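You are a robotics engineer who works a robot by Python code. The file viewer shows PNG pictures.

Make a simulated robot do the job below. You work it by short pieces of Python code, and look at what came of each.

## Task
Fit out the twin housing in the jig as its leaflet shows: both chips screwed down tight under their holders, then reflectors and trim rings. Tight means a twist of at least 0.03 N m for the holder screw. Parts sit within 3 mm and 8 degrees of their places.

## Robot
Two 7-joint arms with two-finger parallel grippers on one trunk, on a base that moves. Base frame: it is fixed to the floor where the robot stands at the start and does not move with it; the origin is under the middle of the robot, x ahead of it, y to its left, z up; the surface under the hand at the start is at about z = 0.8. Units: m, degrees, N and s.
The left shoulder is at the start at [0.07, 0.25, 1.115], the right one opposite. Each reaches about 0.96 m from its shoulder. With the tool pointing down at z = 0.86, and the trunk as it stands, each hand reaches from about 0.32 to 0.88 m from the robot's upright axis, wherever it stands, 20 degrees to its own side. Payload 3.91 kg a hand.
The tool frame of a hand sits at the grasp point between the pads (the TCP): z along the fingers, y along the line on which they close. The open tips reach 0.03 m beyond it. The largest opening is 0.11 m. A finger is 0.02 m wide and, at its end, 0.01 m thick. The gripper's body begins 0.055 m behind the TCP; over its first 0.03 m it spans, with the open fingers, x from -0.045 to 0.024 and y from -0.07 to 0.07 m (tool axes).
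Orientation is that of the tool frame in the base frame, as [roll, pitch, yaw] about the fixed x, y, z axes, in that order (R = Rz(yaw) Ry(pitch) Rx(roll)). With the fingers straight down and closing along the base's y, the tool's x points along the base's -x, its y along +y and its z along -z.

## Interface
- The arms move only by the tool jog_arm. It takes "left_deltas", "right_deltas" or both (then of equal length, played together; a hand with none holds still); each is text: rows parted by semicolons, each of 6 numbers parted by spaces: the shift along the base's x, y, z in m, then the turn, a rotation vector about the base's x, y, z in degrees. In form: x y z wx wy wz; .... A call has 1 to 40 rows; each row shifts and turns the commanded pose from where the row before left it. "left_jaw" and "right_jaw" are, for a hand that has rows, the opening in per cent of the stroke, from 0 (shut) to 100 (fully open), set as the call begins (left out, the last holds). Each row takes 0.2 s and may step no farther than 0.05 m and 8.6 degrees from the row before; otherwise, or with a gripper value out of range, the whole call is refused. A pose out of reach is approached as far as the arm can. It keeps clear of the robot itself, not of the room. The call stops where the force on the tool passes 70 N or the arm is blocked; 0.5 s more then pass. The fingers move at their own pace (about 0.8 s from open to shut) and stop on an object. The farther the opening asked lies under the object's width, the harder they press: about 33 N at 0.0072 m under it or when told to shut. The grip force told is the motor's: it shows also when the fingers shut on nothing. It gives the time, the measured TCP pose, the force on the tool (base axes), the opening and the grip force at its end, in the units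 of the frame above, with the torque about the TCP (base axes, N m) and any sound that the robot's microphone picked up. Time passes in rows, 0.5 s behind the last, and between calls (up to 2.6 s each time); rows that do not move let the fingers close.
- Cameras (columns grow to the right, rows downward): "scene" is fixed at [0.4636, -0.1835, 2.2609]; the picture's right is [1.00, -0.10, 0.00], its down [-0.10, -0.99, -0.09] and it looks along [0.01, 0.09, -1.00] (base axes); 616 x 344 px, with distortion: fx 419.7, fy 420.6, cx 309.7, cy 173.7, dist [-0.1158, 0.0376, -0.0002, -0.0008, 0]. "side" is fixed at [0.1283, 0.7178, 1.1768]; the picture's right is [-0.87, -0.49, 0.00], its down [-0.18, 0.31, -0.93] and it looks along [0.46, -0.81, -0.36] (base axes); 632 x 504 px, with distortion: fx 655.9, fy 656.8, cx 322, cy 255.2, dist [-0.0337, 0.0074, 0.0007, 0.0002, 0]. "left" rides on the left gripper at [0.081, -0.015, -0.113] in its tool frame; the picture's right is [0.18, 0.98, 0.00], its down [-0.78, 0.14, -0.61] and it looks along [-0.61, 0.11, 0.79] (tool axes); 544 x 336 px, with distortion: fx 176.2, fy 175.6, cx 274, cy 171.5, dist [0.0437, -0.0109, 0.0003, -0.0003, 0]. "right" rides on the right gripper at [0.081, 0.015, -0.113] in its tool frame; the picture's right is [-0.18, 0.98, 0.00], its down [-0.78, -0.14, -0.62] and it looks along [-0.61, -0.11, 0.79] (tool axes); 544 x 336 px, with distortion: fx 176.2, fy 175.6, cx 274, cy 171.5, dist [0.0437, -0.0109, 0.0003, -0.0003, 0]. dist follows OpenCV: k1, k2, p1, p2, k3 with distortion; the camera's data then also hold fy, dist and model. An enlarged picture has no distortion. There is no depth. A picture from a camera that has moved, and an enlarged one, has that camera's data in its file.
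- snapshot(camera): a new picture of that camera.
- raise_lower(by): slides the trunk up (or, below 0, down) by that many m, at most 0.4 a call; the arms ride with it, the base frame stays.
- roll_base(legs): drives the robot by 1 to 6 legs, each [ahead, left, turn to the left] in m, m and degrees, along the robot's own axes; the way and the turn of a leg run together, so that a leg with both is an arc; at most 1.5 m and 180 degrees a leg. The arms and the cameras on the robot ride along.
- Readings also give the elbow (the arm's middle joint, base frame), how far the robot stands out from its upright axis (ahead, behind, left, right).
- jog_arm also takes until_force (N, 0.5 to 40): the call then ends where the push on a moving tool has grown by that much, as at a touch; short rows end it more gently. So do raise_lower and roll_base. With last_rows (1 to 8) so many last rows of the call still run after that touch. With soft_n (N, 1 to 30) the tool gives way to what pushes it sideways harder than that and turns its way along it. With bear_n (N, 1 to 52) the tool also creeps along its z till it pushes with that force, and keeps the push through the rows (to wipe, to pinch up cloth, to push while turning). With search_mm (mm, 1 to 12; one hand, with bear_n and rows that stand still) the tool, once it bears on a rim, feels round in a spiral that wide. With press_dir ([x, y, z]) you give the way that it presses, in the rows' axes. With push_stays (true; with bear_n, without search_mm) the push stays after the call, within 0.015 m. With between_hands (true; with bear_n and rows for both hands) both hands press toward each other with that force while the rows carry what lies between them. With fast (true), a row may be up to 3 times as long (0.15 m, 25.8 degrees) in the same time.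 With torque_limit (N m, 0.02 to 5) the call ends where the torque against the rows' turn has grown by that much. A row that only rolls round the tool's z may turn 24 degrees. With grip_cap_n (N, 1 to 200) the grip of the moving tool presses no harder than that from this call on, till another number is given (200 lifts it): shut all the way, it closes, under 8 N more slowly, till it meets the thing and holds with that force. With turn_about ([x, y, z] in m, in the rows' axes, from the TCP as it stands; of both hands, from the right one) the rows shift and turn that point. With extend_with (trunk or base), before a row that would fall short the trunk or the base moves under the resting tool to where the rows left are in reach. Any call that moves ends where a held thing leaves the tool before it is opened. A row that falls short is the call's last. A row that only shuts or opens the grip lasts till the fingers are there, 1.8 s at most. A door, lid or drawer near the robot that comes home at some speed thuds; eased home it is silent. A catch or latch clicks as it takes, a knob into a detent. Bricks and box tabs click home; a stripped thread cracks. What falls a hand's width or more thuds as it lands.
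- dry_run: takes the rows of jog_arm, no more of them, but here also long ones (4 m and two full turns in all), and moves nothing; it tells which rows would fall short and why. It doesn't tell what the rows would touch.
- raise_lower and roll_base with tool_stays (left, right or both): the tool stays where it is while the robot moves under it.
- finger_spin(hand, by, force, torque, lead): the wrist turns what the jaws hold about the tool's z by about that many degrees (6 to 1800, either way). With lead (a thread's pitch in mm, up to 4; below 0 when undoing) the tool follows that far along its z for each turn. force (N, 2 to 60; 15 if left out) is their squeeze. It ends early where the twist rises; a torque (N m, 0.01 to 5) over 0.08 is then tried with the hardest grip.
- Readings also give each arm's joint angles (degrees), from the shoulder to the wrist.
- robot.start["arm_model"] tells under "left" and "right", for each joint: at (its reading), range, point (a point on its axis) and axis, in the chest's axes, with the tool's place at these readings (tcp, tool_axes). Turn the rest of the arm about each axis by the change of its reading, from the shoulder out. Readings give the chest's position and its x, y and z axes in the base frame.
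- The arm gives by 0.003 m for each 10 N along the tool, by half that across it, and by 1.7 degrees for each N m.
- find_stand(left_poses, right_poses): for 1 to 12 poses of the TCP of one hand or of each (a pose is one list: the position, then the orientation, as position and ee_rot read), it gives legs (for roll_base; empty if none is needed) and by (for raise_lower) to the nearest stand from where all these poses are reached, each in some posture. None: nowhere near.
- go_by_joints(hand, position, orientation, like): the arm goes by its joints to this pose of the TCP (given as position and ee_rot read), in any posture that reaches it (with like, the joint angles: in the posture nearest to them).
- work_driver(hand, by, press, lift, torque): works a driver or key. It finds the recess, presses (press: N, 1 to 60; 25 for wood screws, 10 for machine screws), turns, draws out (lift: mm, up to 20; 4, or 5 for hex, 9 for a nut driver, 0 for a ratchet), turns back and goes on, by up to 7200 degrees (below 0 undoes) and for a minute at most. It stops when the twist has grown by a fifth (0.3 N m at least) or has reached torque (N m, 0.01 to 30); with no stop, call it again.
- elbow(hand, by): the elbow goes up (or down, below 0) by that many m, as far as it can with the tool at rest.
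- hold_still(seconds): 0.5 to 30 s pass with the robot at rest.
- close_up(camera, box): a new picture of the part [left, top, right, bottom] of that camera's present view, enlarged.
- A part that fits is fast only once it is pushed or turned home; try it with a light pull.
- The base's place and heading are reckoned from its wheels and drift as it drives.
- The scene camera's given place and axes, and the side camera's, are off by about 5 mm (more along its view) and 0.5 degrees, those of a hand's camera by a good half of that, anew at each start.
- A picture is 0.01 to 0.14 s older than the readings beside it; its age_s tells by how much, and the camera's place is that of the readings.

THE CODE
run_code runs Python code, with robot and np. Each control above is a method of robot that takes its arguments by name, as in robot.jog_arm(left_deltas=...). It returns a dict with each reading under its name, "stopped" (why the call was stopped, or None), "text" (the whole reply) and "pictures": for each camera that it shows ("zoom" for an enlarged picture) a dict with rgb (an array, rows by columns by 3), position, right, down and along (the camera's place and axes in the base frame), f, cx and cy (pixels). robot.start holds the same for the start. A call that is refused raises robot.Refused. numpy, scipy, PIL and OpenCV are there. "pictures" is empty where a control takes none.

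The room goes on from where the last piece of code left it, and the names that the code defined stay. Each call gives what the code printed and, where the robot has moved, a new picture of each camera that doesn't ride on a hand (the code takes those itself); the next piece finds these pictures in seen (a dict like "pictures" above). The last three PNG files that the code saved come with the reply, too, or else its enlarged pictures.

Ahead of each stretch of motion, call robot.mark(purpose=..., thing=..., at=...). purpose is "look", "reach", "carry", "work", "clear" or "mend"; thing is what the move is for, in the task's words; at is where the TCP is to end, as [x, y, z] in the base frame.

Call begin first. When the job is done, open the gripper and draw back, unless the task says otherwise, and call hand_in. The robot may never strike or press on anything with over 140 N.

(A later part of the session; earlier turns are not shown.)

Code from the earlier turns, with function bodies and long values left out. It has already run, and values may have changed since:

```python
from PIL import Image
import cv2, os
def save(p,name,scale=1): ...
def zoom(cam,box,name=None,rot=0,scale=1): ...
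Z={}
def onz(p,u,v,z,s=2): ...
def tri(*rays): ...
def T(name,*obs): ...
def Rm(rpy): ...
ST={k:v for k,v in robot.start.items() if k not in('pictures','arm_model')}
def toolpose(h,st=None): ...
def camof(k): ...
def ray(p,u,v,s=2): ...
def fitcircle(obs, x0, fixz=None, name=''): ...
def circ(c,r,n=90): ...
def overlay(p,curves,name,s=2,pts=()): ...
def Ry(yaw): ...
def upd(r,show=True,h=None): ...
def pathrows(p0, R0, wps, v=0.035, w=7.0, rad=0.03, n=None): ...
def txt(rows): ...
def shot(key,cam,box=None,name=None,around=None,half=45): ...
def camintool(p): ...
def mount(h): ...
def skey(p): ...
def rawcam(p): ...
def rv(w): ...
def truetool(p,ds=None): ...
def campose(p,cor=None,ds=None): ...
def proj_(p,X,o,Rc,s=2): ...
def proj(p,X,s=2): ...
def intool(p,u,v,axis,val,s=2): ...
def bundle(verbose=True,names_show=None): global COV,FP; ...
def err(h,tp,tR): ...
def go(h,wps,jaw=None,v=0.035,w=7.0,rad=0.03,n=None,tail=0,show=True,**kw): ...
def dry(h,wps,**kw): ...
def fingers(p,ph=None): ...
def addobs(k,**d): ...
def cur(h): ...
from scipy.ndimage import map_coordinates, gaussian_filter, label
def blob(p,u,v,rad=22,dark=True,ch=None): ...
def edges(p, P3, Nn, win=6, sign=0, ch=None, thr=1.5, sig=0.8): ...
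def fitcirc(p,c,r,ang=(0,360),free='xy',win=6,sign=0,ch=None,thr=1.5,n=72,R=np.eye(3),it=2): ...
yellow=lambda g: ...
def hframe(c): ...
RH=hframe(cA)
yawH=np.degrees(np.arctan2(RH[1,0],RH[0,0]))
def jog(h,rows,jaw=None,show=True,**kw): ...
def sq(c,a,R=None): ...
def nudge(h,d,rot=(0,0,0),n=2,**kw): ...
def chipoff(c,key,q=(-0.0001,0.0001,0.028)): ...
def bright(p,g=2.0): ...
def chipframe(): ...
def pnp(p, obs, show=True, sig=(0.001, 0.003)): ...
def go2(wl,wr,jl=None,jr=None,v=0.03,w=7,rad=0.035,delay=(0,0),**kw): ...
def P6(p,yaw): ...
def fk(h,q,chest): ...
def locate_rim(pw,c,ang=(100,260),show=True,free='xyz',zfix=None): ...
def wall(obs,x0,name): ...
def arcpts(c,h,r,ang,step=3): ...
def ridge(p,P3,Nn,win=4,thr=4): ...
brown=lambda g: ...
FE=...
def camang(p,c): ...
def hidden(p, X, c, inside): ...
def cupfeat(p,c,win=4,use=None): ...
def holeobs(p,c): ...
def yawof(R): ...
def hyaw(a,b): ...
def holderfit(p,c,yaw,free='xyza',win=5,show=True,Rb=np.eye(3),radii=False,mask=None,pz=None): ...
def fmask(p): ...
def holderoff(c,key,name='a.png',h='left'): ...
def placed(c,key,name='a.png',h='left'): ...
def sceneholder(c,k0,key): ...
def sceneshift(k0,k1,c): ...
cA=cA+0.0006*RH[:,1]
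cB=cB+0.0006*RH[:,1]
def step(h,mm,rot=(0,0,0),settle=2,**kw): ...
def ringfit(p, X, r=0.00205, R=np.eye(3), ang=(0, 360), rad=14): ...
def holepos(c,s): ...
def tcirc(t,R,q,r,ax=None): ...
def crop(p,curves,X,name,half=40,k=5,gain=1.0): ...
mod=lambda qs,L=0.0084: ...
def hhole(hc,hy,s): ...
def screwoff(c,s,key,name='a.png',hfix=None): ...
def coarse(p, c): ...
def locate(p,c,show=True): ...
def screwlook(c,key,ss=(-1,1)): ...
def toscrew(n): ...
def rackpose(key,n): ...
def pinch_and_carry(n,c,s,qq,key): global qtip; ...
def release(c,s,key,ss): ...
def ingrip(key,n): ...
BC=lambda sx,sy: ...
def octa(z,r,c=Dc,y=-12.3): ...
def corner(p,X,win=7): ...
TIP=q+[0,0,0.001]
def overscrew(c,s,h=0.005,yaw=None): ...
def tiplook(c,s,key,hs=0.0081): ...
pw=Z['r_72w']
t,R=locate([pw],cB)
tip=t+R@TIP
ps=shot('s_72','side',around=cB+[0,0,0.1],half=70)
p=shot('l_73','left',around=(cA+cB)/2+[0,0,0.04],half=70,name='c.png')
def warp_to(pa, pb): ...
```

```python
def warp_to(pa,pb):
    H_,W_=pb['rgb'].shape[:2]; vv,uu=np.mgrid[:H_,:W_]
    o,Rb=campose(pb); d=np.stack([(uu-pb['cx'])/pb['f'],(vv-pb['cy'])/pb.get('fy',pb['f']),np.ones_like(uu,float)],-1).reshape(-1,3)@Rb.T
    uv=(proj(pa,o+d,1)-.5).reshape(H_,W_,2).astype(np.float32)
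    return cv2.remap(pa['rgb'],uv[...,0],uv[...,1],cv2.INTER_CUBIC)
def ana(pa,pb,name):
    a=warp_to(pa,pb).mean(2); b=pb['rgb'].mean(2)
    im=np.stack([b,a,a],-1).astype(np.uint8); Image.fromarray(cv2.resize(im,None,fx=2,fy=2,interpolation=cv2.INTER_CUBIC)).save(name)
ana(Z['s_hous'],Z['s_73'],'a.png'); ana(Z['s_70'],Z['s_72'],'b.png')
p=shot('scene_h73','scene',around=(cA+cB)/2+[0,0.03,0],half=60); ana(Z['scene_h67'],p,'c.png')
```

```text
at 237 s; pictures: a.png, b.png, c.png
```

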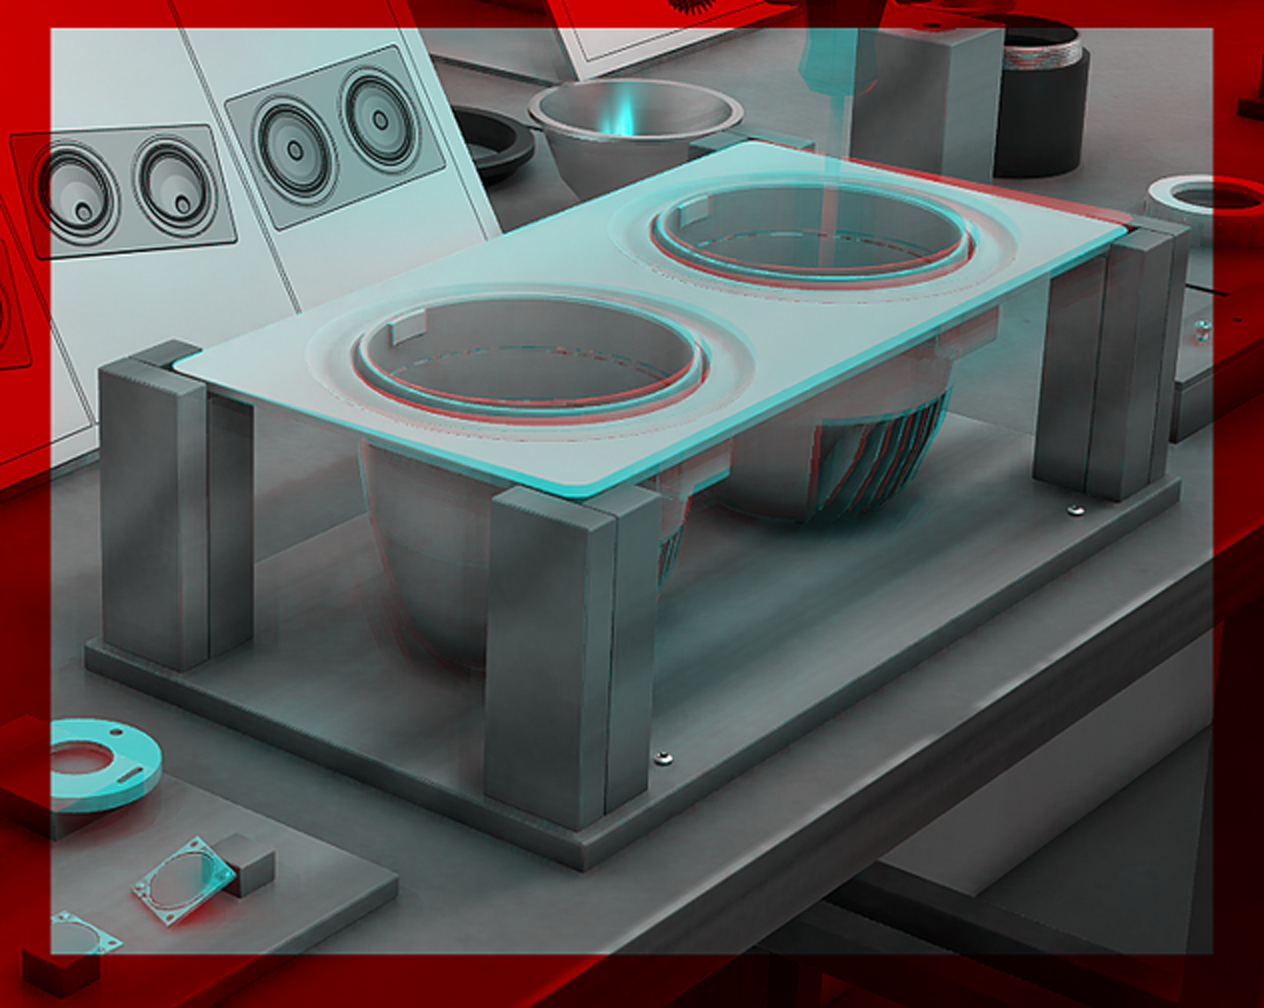

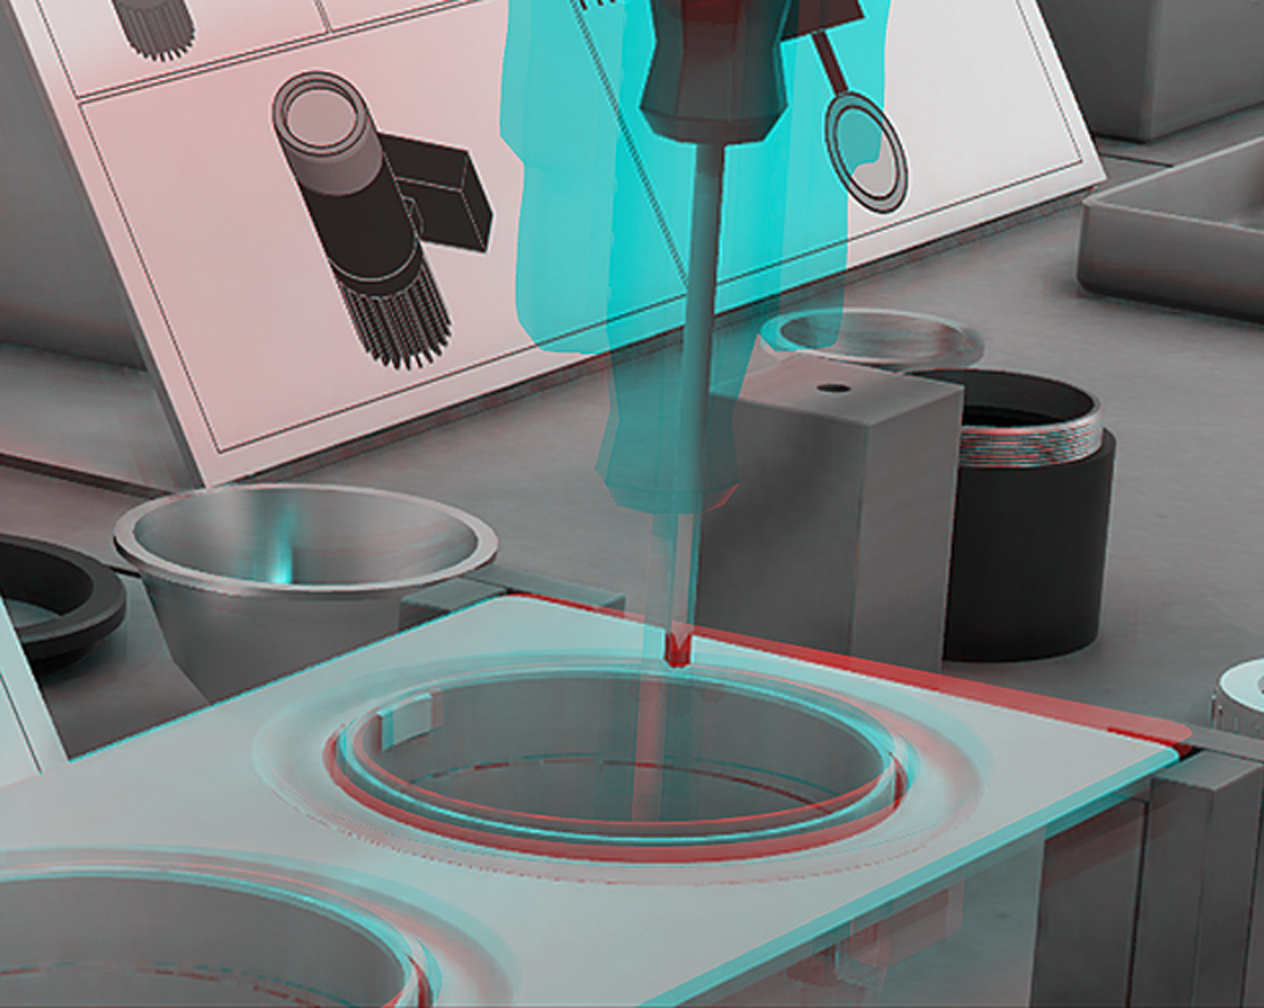

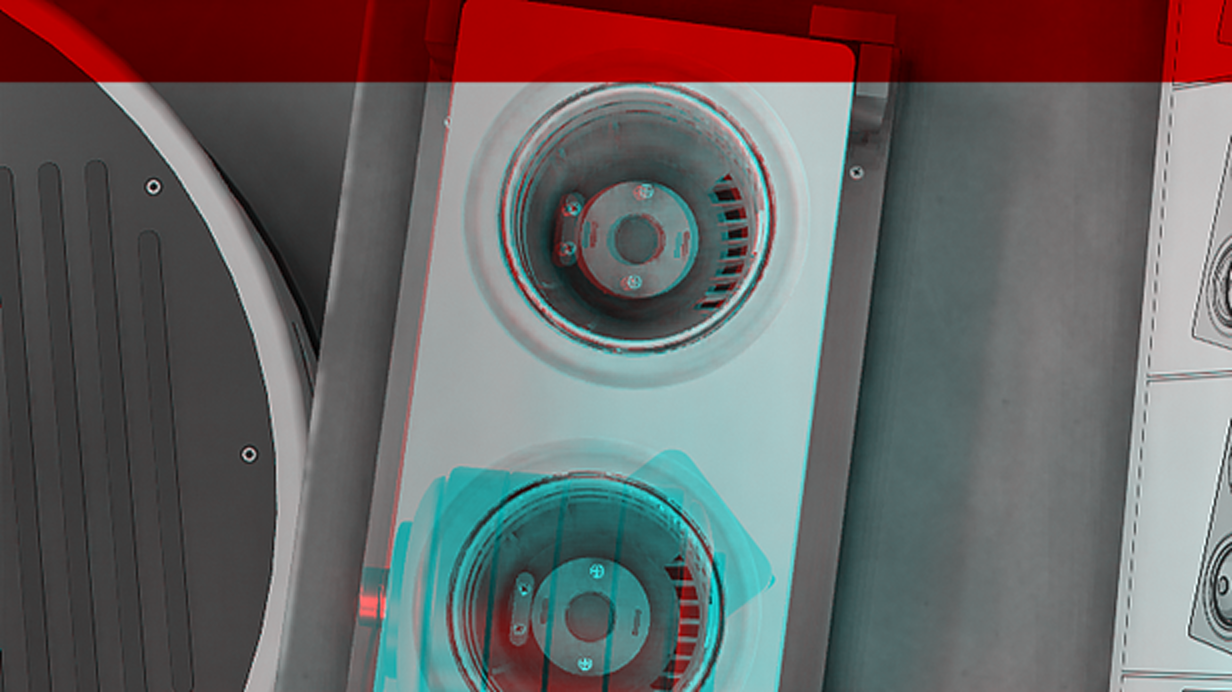

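```python
Xc=onz(Z['s_73'],1133,221,0.887); print(Xc,RH.T@(Xc-(cA+cB)/2))
p=shot('s_74','side',around=Xc,half=22,name='a.png')
p=shot('r_74','right',around=Xc,half=45,name='b.png')
p=shot('sc_74','scene',around=Xc,half=24,name='c.png')
```

```text
[ 0.3479 -0.1604  0.887 ] [-0.0669 -0.1241  0.0621]
at 237 s; pictures: a.png, b.png, c.png
```

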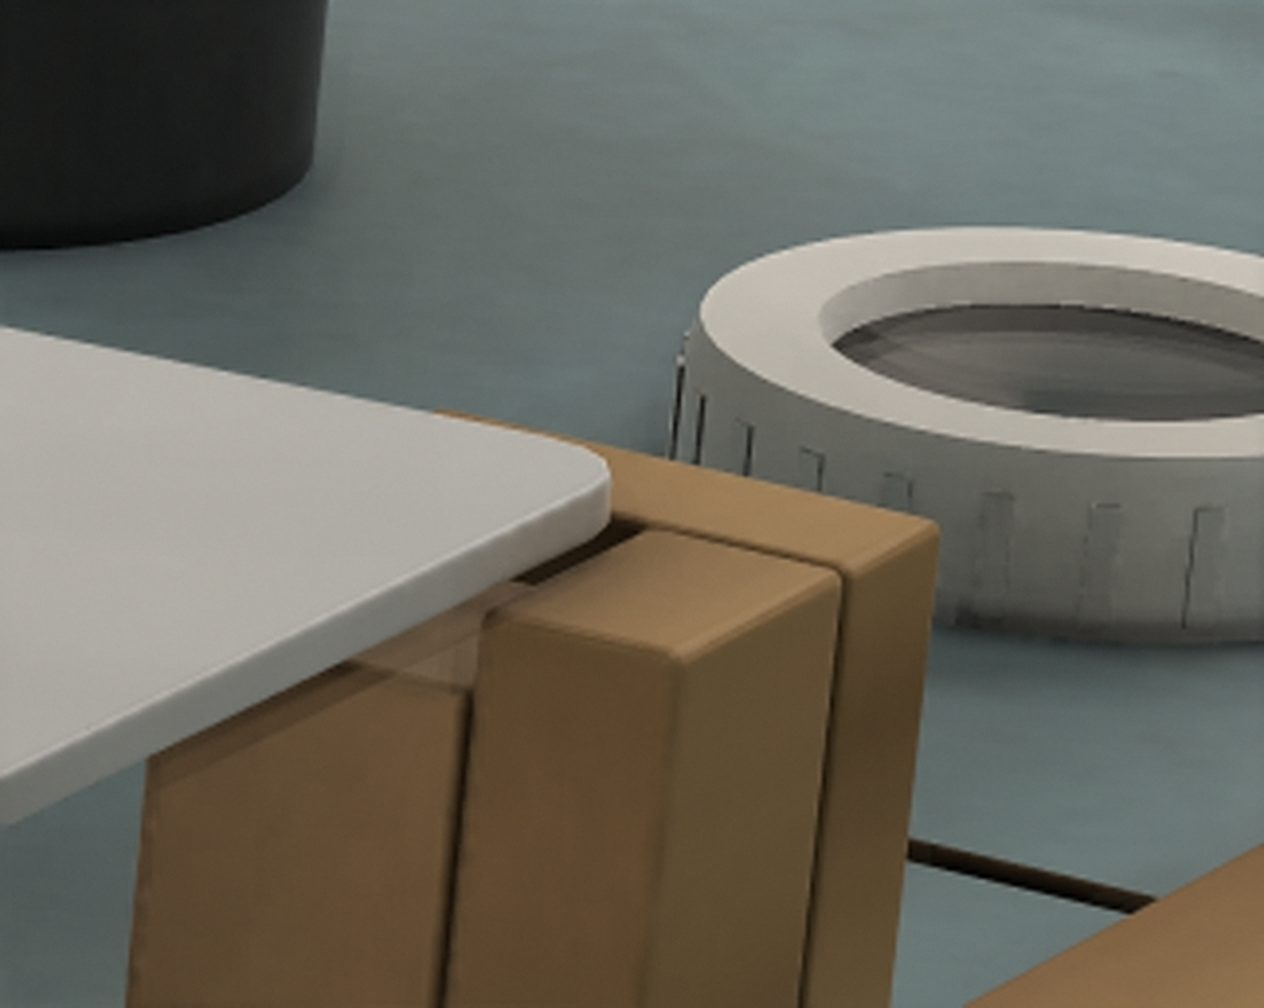

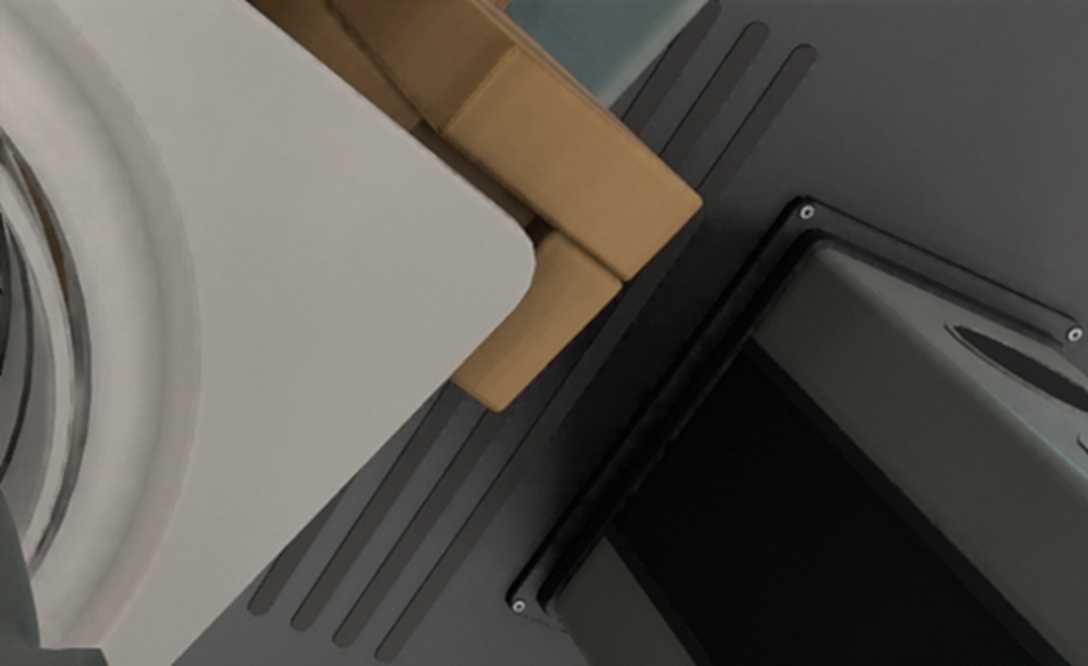

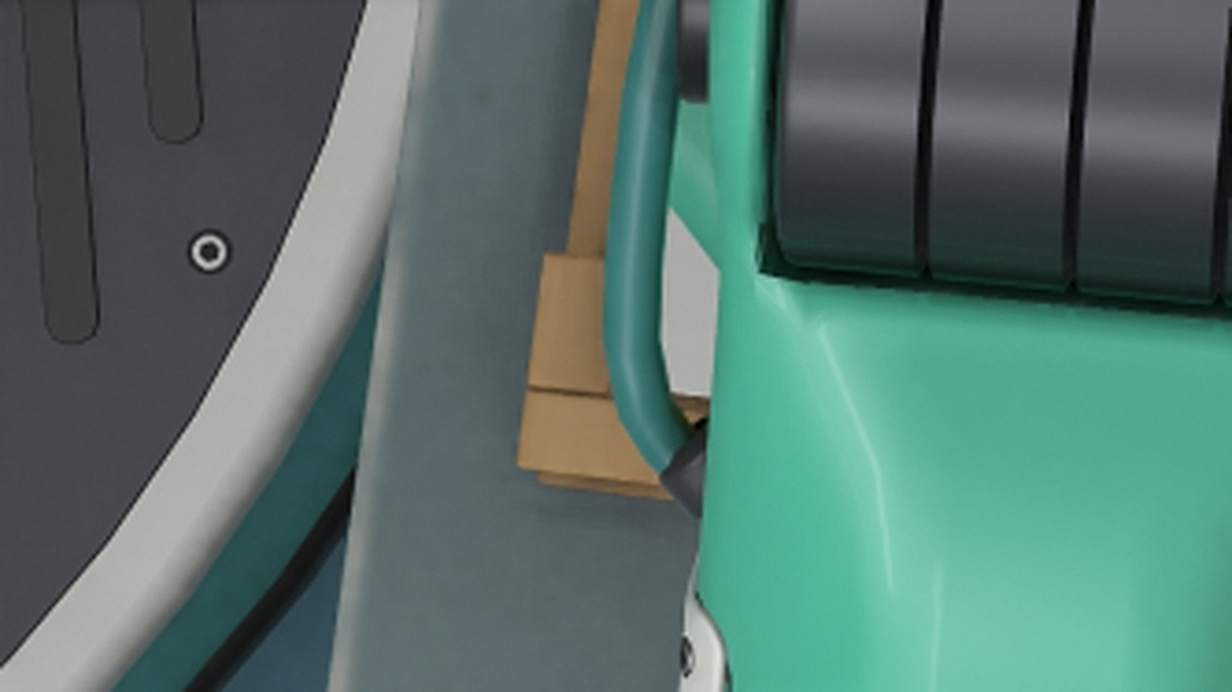

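```python
cM=(cA+cB)/2; Xd=cM+RH@[-0.064,0.124,0.06]
p=shot('s_75','side',around=Xd,half=30,name='a.png')
p=shot('l_75','left',around=Xd,half=30,name='b.png')
p=shot('sc_75','scene',around=Xd+[0.06,0,0],half=34,name='c.png')
```

```text
at 237 s; pictures: a.png, b.png, c.png
```

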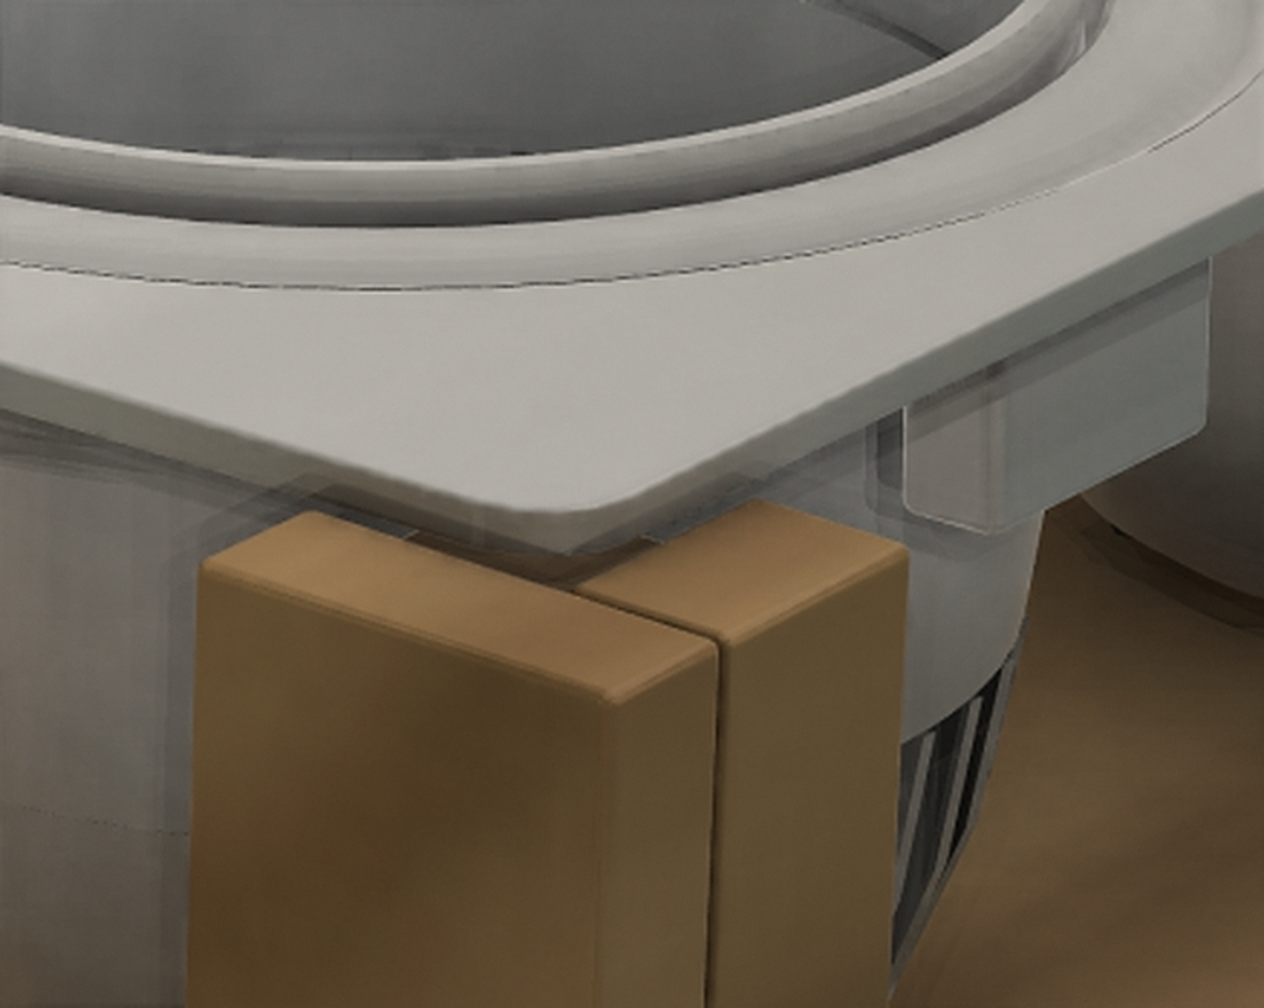

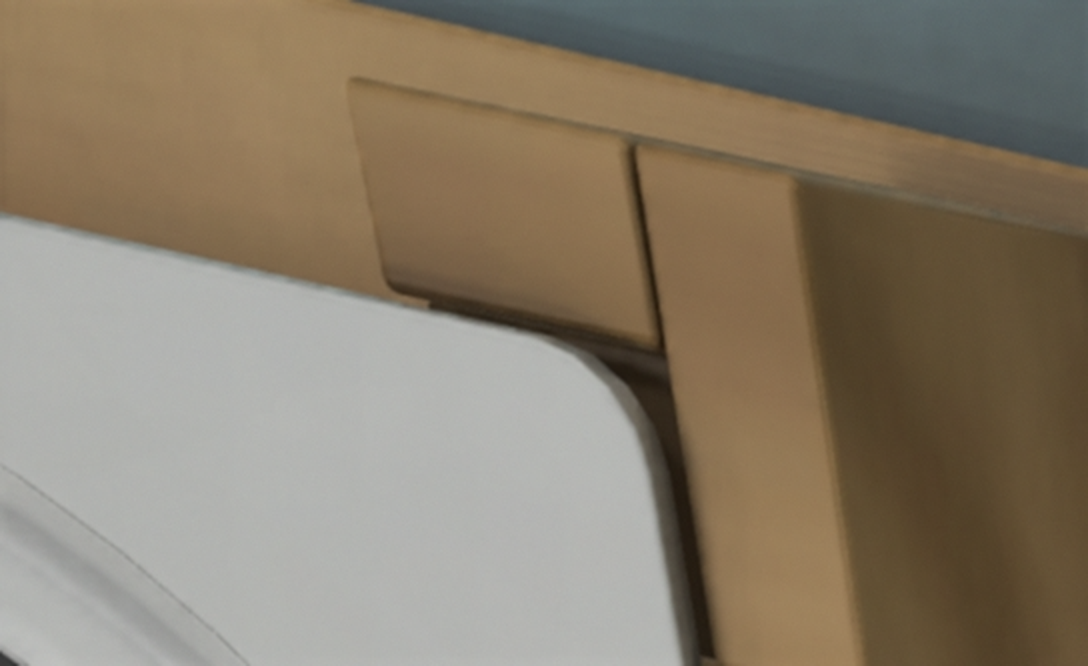

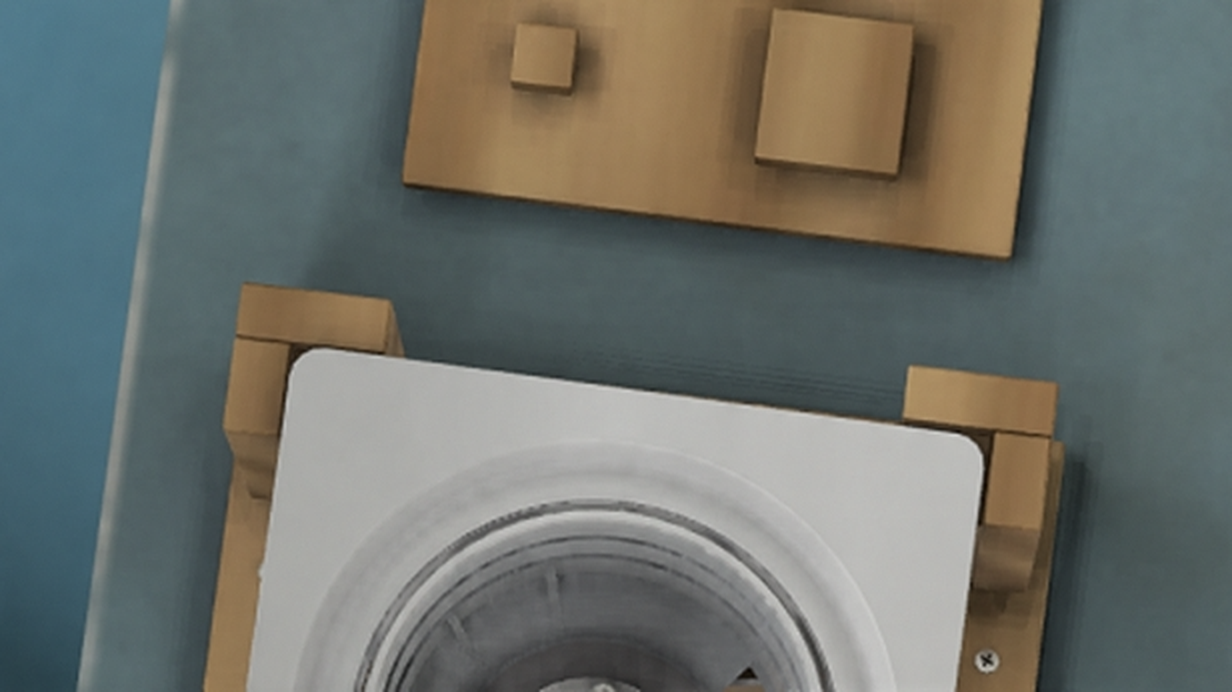

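```python
u=RH@[np.cos(np.radians(25)),np.sin(np.radians(25)),0]
p0,R0=cur('right'); Rr=Ry(yawof(R0))
tipg=cB+0.033*u+[0,0,0.050]; tg=tipg-Rr@TIP
robot.mark(purpose='mend',thing='twin housing',at=[float(x) for x in tg+0.007*u])
go('right',[(p0+[0,0,0.022],Rr),(tg,Rr)],v=0.015,rad=0.012)
jog('right',[list(0.0008*u)+[0,0,0]]*11,until_force=2.5)
p=shot('s_76','side',box=[270,190,520,370]); ana(Z['s_hous'],p,'a.png')
p=shot('r_76w','right',around=cB+[0,0,0.04],half=80,name='b.png')
```

```text
right [0.4569, -0.1097, 1.019] [180.0, -0.1, -57.7] F [-0.2, 0.3, -0.2] M [0.0, 0.0, -0.05] w 0.0248 g 32.5
t 238.8 stopped: None
  >> ["right joints allow a turn about the tool's z of: [30.0, -310.0]"]
true [ 0.4569 -0.1092  1.0177] err mm [-0.86 -0.76  2.05] deg [-0.12 -0.   -0.07]
right [0.4643, -0.1071, 1.018] [179.3, 0.2, -57.6] F [-2.8, -1.1, -1.3] M [-0.14, 0.35, 0.01] w 0.0248 g 32.6
t 241.3 stopped: None
  >> ["right joints allow a turn about the tool's z of: [30.0, -310.0]"]
at 241 s; pictures: scene, side, a.png, b.png
```

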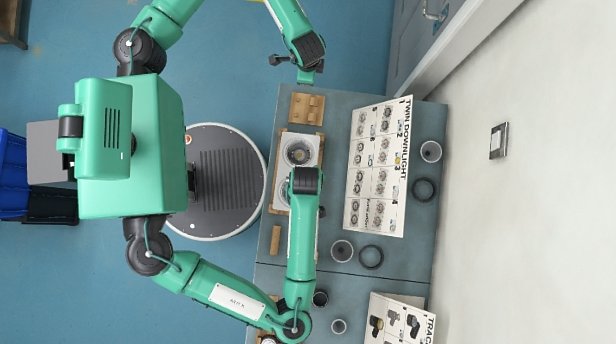

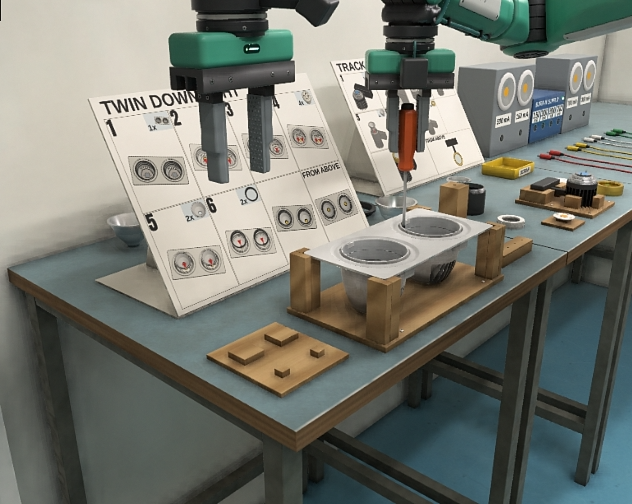

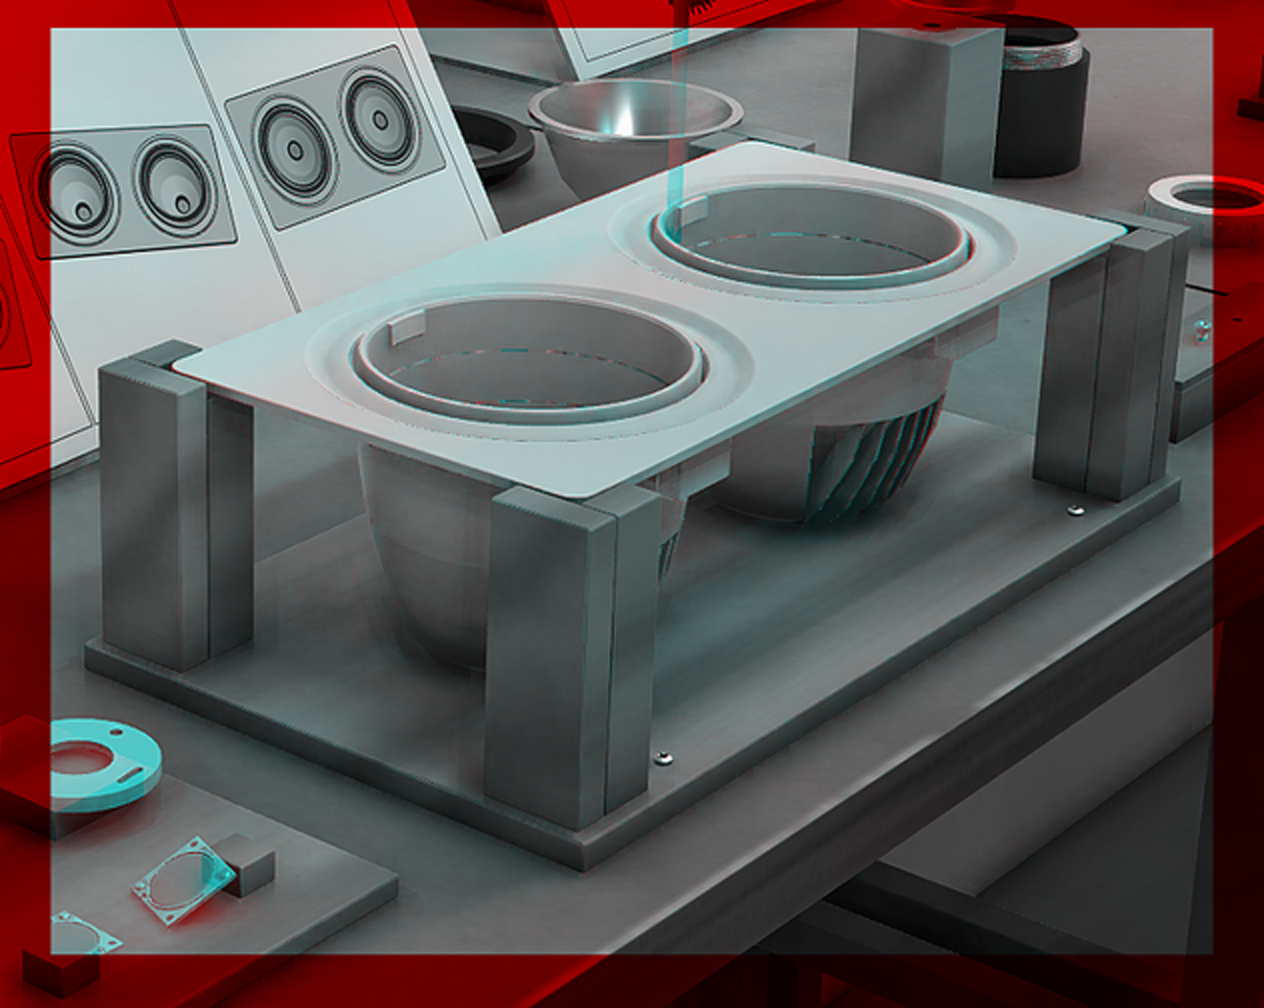

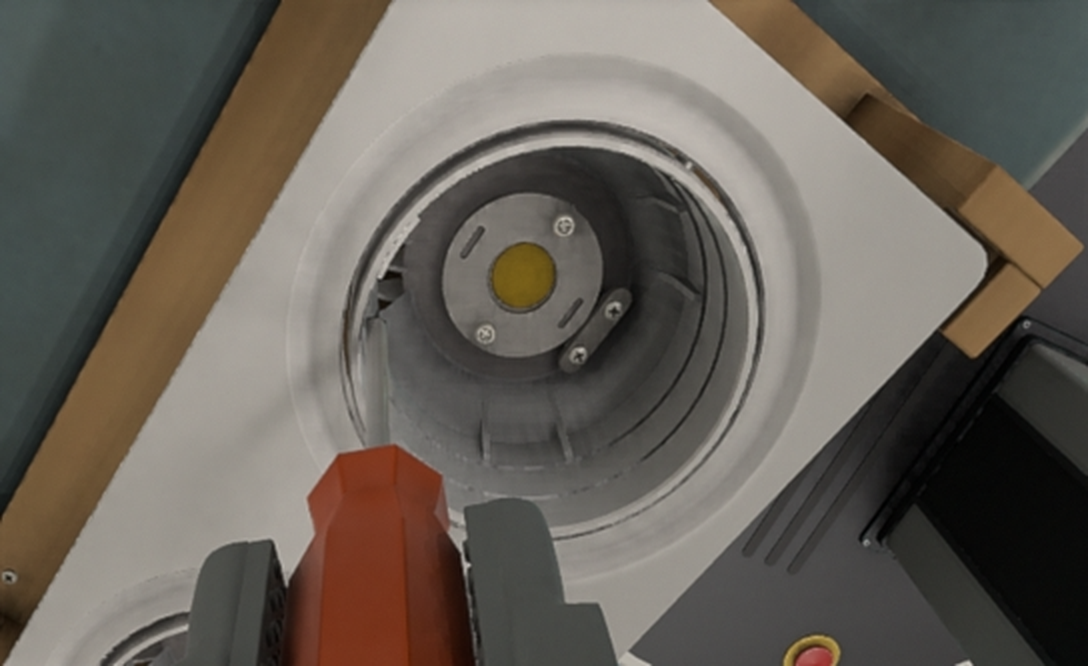

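```python
p=shot('scene_h76','scene',around=cA,half=40); sceneshift('scene_h67','scene_h76',cA); save(bright(p,1.2),'b.png',2)
pw=Z['r_76w']; t,R=locate([pw],cB)
p=shot('r_76','right',around=cB+[0,0,0.005],half=22)
for s in(-1,1):
    X=holepos(cB,s)+[0,0,.0081]; uv,sc=ringfit(p,X); print('screw',s,np.round(RH.T@(onz(p,*uv,X[2])-X)*1000,2),round(sc))
hc,hy,m=holderfit(p,cB+[0,0,.0036],yawH,mask=lambda X:np.any([np.linalg.norm((X-holepos(cB,s))[:,:2],axis=1)<0.005 for s in(-1,1)],0),pz=0.0003); print(np.round(RH.T@(hc-cB)*1000,2))
save(bright(p,1.3),'a.png',2)
save(bright(Z['r_70'],1.3),'c.png',2)
```

```text
rim [ 0.3  0.1 59.1] [ 0.28 -0.57 59.1 ] (np.float64(0.04070265544937056), 0.2613078933226528, 163) (np.float64(0.04074471798243077), 0.5300530970460363, 159)
groove [ 0.23  0.17 56.4 ] [ 0.36 -0.53 56.4 ] (np.float64(0.04482232984742687), 0.4153666852753948, 160) (np.float64(0.04493543554541795), 0.505709396279356, 166)
locate [-0.8  0.  -0.7] [ 0.05 -0.01 -0.  ] n 180 med 0.36
screw -1 [ 0.27 -0.08  0.  ] 74
screw 1 [ 0.08 -0.11  0.  ] 70
holder [ 0.4256 -0.1157  0.8279] yaw -12.17 [19.81  8.72  1.58] n 130 med 0.38
[-0.38  0.36  3.04]
at 241 s; pictures: b.png, a.png, c.png
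```

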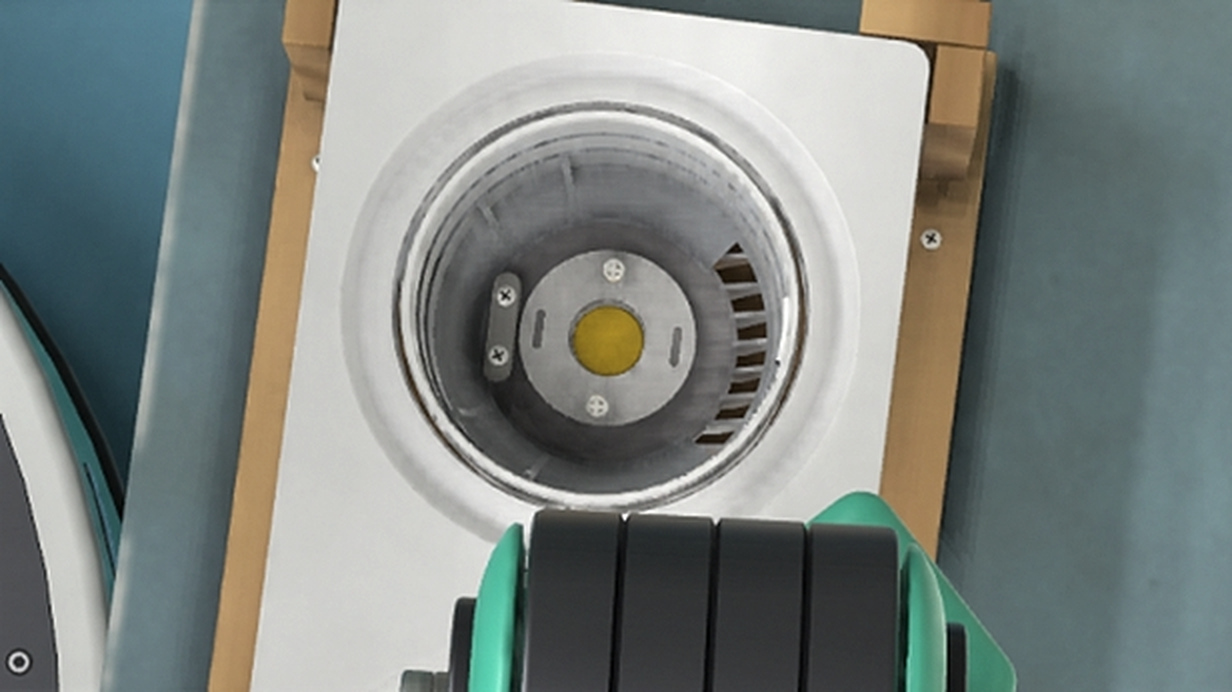

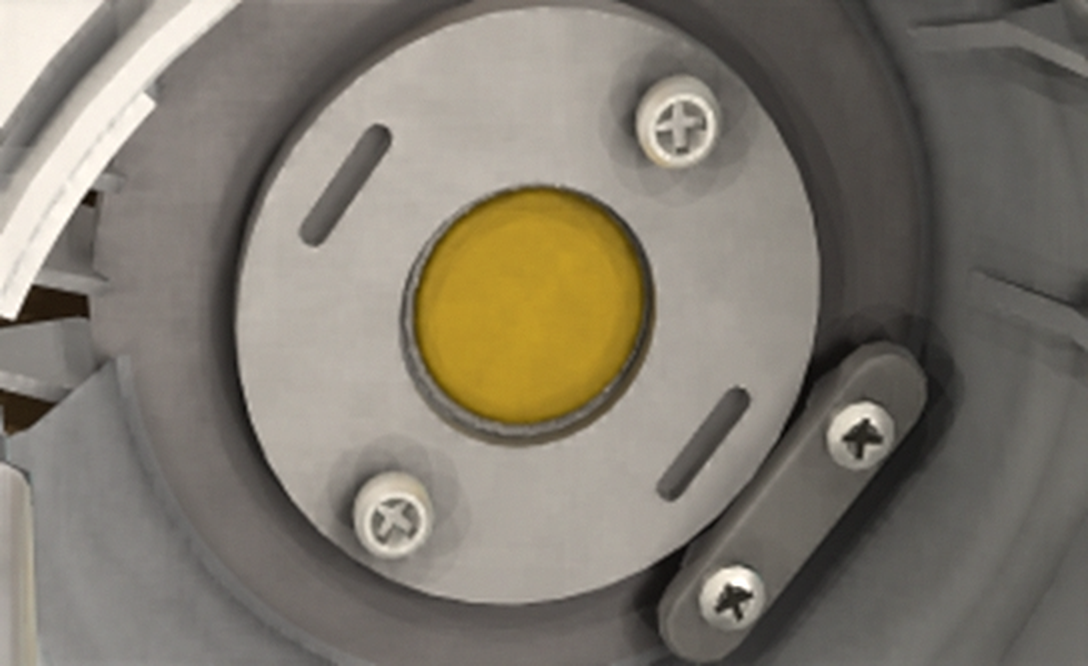

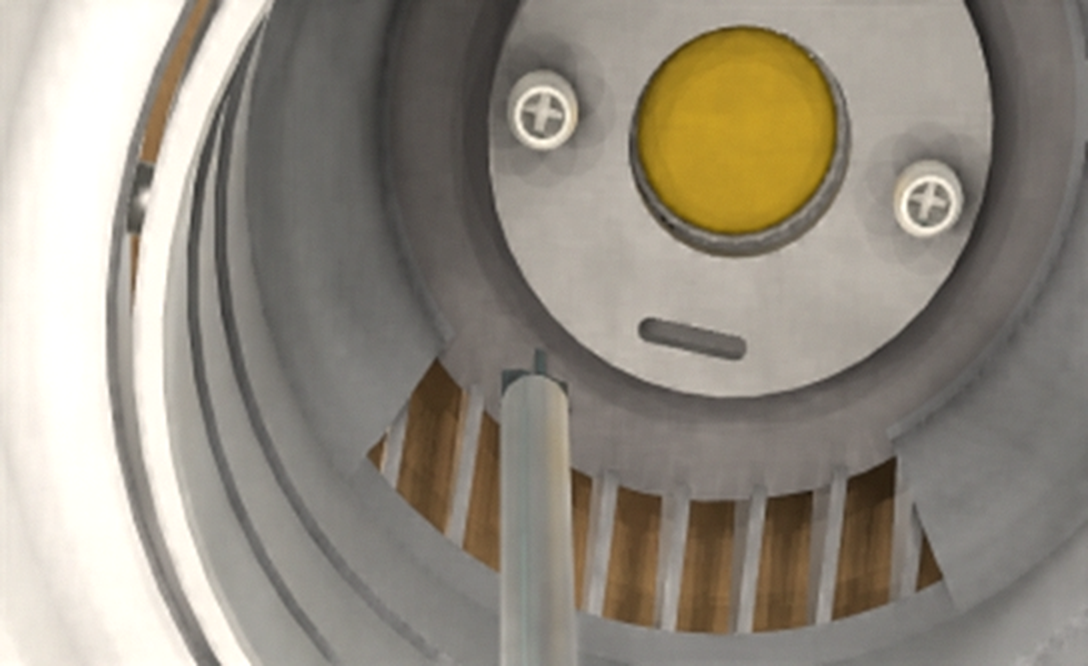

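```python
def crossang(p,X,rs=(0.0008,0.0011,0.0014)):
    g=p['rgb'].astype(float).mean(2); A=np.radians(np.arange(0,360,5)); N=np.stack([np.cos(A),np.sin(A),0*A],1); s=0
    for r in rs:
        q=proj(p,X+r*N,1)-.5; v=map_coordinates(g,[q[:,1],q[:,0]],order=1); s+=(v*np.exp(4j*A)).mean()
    return (np.degrees(np.angle(s))/4)%90,abs(s)
def screwtop(p,c,s,h=.0081):
    X=holepos(c,s)+[0,0,h]; uv,sc=ringfit(p,X); return onz(p,*uv,X[2]),sc
for k in('r_65','r_70','r_76'):
    for s in(-1,1):
        X,sc=screwtop(Z[k],cB,s); print(k,s,np.round(RH.T@(X-holepos(cB,s))*1000,2),round(sc),np.round(crossang(Z[k],X-[0,0,.0003]),1))
p=Z['r_70']
W=[intool(p,u,v,2,0.1398) for u,v in((540,349),(503,372),(568,385))]; print(np.round(np.array(W)*1000,2))
print(ST['right_joint angles'],ST['right_elbow'])
for kw in({},{'turn_about':[0.0004,0.0002,-0.1408]}):
    try: print(robot.dry_run(right_deltas=txt([[0,0,0,0,0,22.5]]*12),**kw)['text'])
    except Exception as e: print('ref',e)
```

```text
r_65 -1 [-0.09  0.18  8.1 ] 71 [29.3 15.6]
r_65 1 [0.01 0.04 8.1 ] 77 [28.3  8. ]
r_70 -1 [-0.01  0.09  8.1 ] 80 [81.5 14.6]
r_70 1 [0.08 0.06 8.1 ] 80 [80.1 10.6]
r_76 -1 [ 0.27 -0.08  8.1 ] 74 [24.5 18.9]
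r_76 1 [ 0.08 -0.11  8.1 ] 70 [70.6 11.9]
[[  2.32   0.45 139.8 ]
 [  1.31  -2.17 139.8 ]
 [ -0.28   1.81 139.8 ]]
[71.9, 35.3, -75.7, 120.1, -100.6, 100.6, 139.6] [0.3912, -0.4641, 1.147]
every row is in reach
every row is in reach
at 241 s; pictures: scene, side
```

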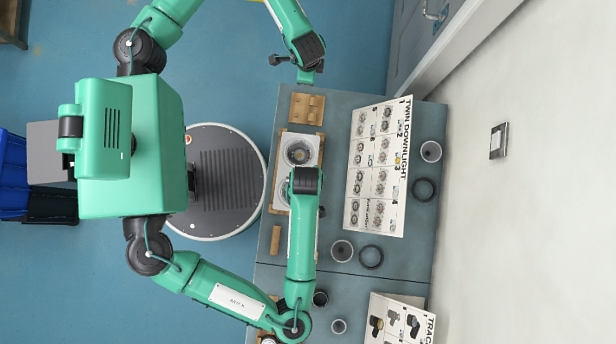

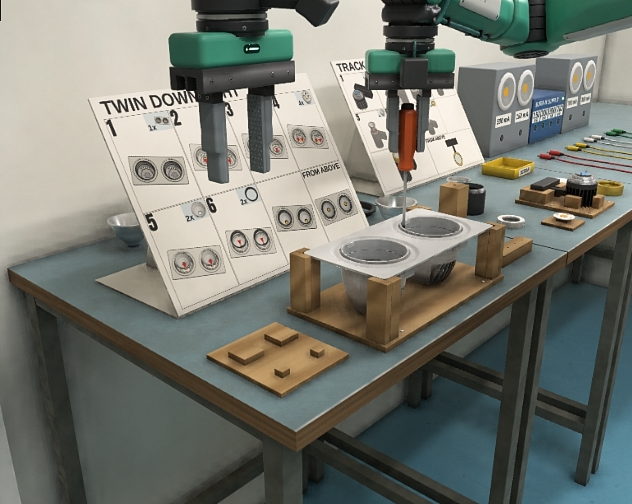

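```python
def ease(n):
    w=np.ones(n); w[0]=.5; w[-1]=.5; return w/w.sum()
p0,R0=cur('right'); y0=yawof(R0); print(p0,y0)
yawS=47.0; turn=(yawS-y0)%360
tg,Rr=overscrew(cB,-1,0.005,yawS); d=tg-p0
n=13; wt=ease(n); s=np.cumsum(wt)
lat=np.clip(s/0.7,0,1); lat=lat*lat*(3-2*lat); ver=s*s*(3-2*s)
P=np.stack([d[0]*lat,d[1]*lat,d[2]*ver],1); rows=np.zeros((n,6)); rows[:,:3]=np.diff(np.vstack([[0,0,0],P]),axis=0); rows[:,5]=turn*wt
print(turn,np.round(rows[:,5],1))
rows=np.vstack([rows,np.zeros((2,6))])
dr=robot.dry_run(right_deltas=txt(rows))['text']; print(dr)
if 'every row' in dr:
    robot.mark(purpose='reach',thing='holder screw',at=[float(x) for x in tg])
    jog('right',rows,fast=True); print(ST['right_joint angles'],ST['right_elbow'])
    e=tiplook(cB,-1,'r_77')
```

```text
[ 0.4641 -0.1072  1.0171] 122.51188879726661
284.4881112027334 [11.9 23.7 23.7 23.7 23.7 23.7 23.7 23.7 23.7 23.7 23.7 23.7 11.9]
every row is in reach
right [0.4249, -0.132, 0.9789] [179.5, -0.1, -133.0] F [0.0, 0.5, -0.5] M [-0.01, -0.01, 0.02] w 0.0248 g 33.1
t 244.4 stopped: None
  >> ["right joints allow a turn about the tool's z of: [320.0, -30.0]"]
[82.2, 41.4, -94.8, 127.2, -100.5, 85.4, -140.4] [0.3805, -0.5013, 1.2031]
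locate [-1.2  1.1 -1. ] [ 0.1  -0.14  0.  ] n 183 med 0.39
tip-head mm [0.76 0.73 4.16] tilt [-0.26  0.36]
at 244 s; pictures: scene, side, a.png
```

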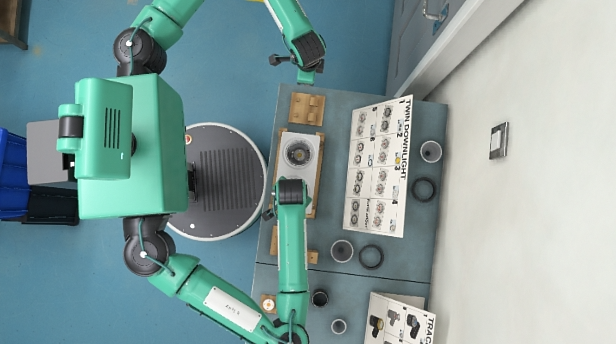

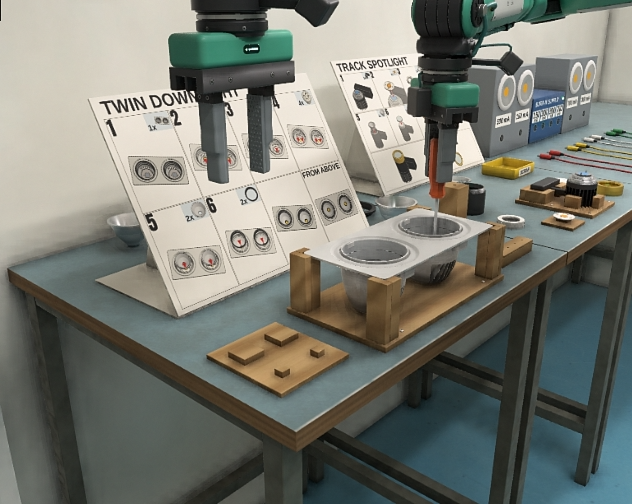

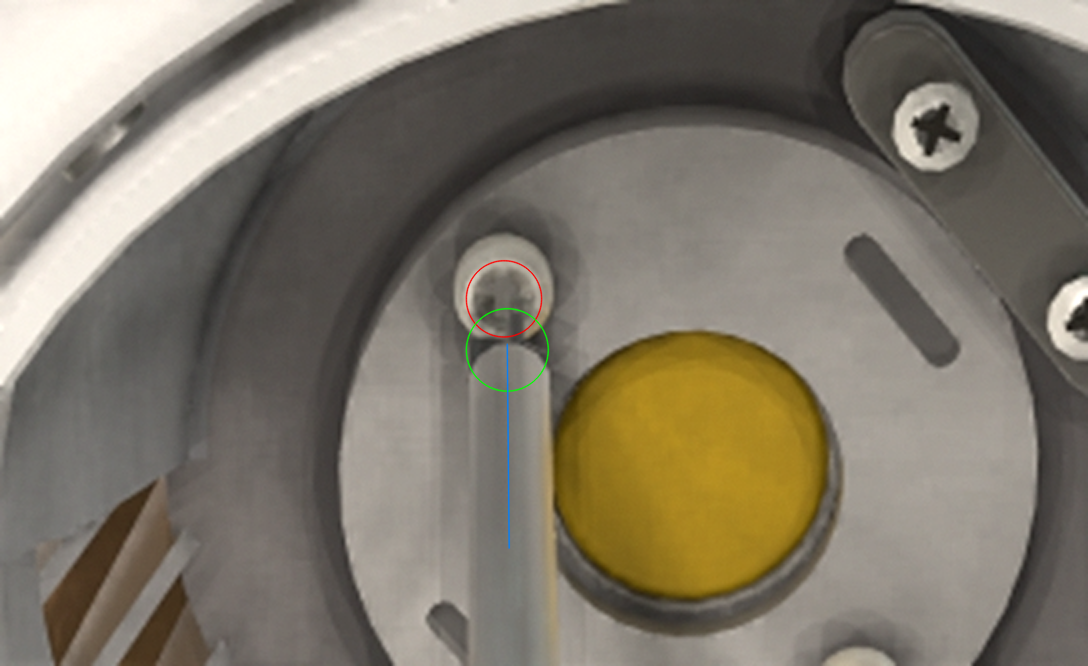

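```python
step('right',[-0.76,-0.73,-3.2],settle=1)
e=tiplook(cB,-1,'r_78')
```

```text
right [0.4261, -0.1326, 0.9777] [179.6, 0.0, -133.3] F [-0.1, 0.0, -1.0] M [0.01, -0.01, -0.01] w 0.0248 g 32.8
t 245.3 stopped: None
  >> ["right joints allow a turn about the tool's z of: [320.0, -30.0]"]
locate [-1.7  0.4 -0.9] [ 0.15 -0.13  0.  ] n 181 med 0.37
tip-head mm [0.88 0.19 1.8 ] tilt [-0.24  0.36]
at 245 s; pictures: scene, side, a.png
```

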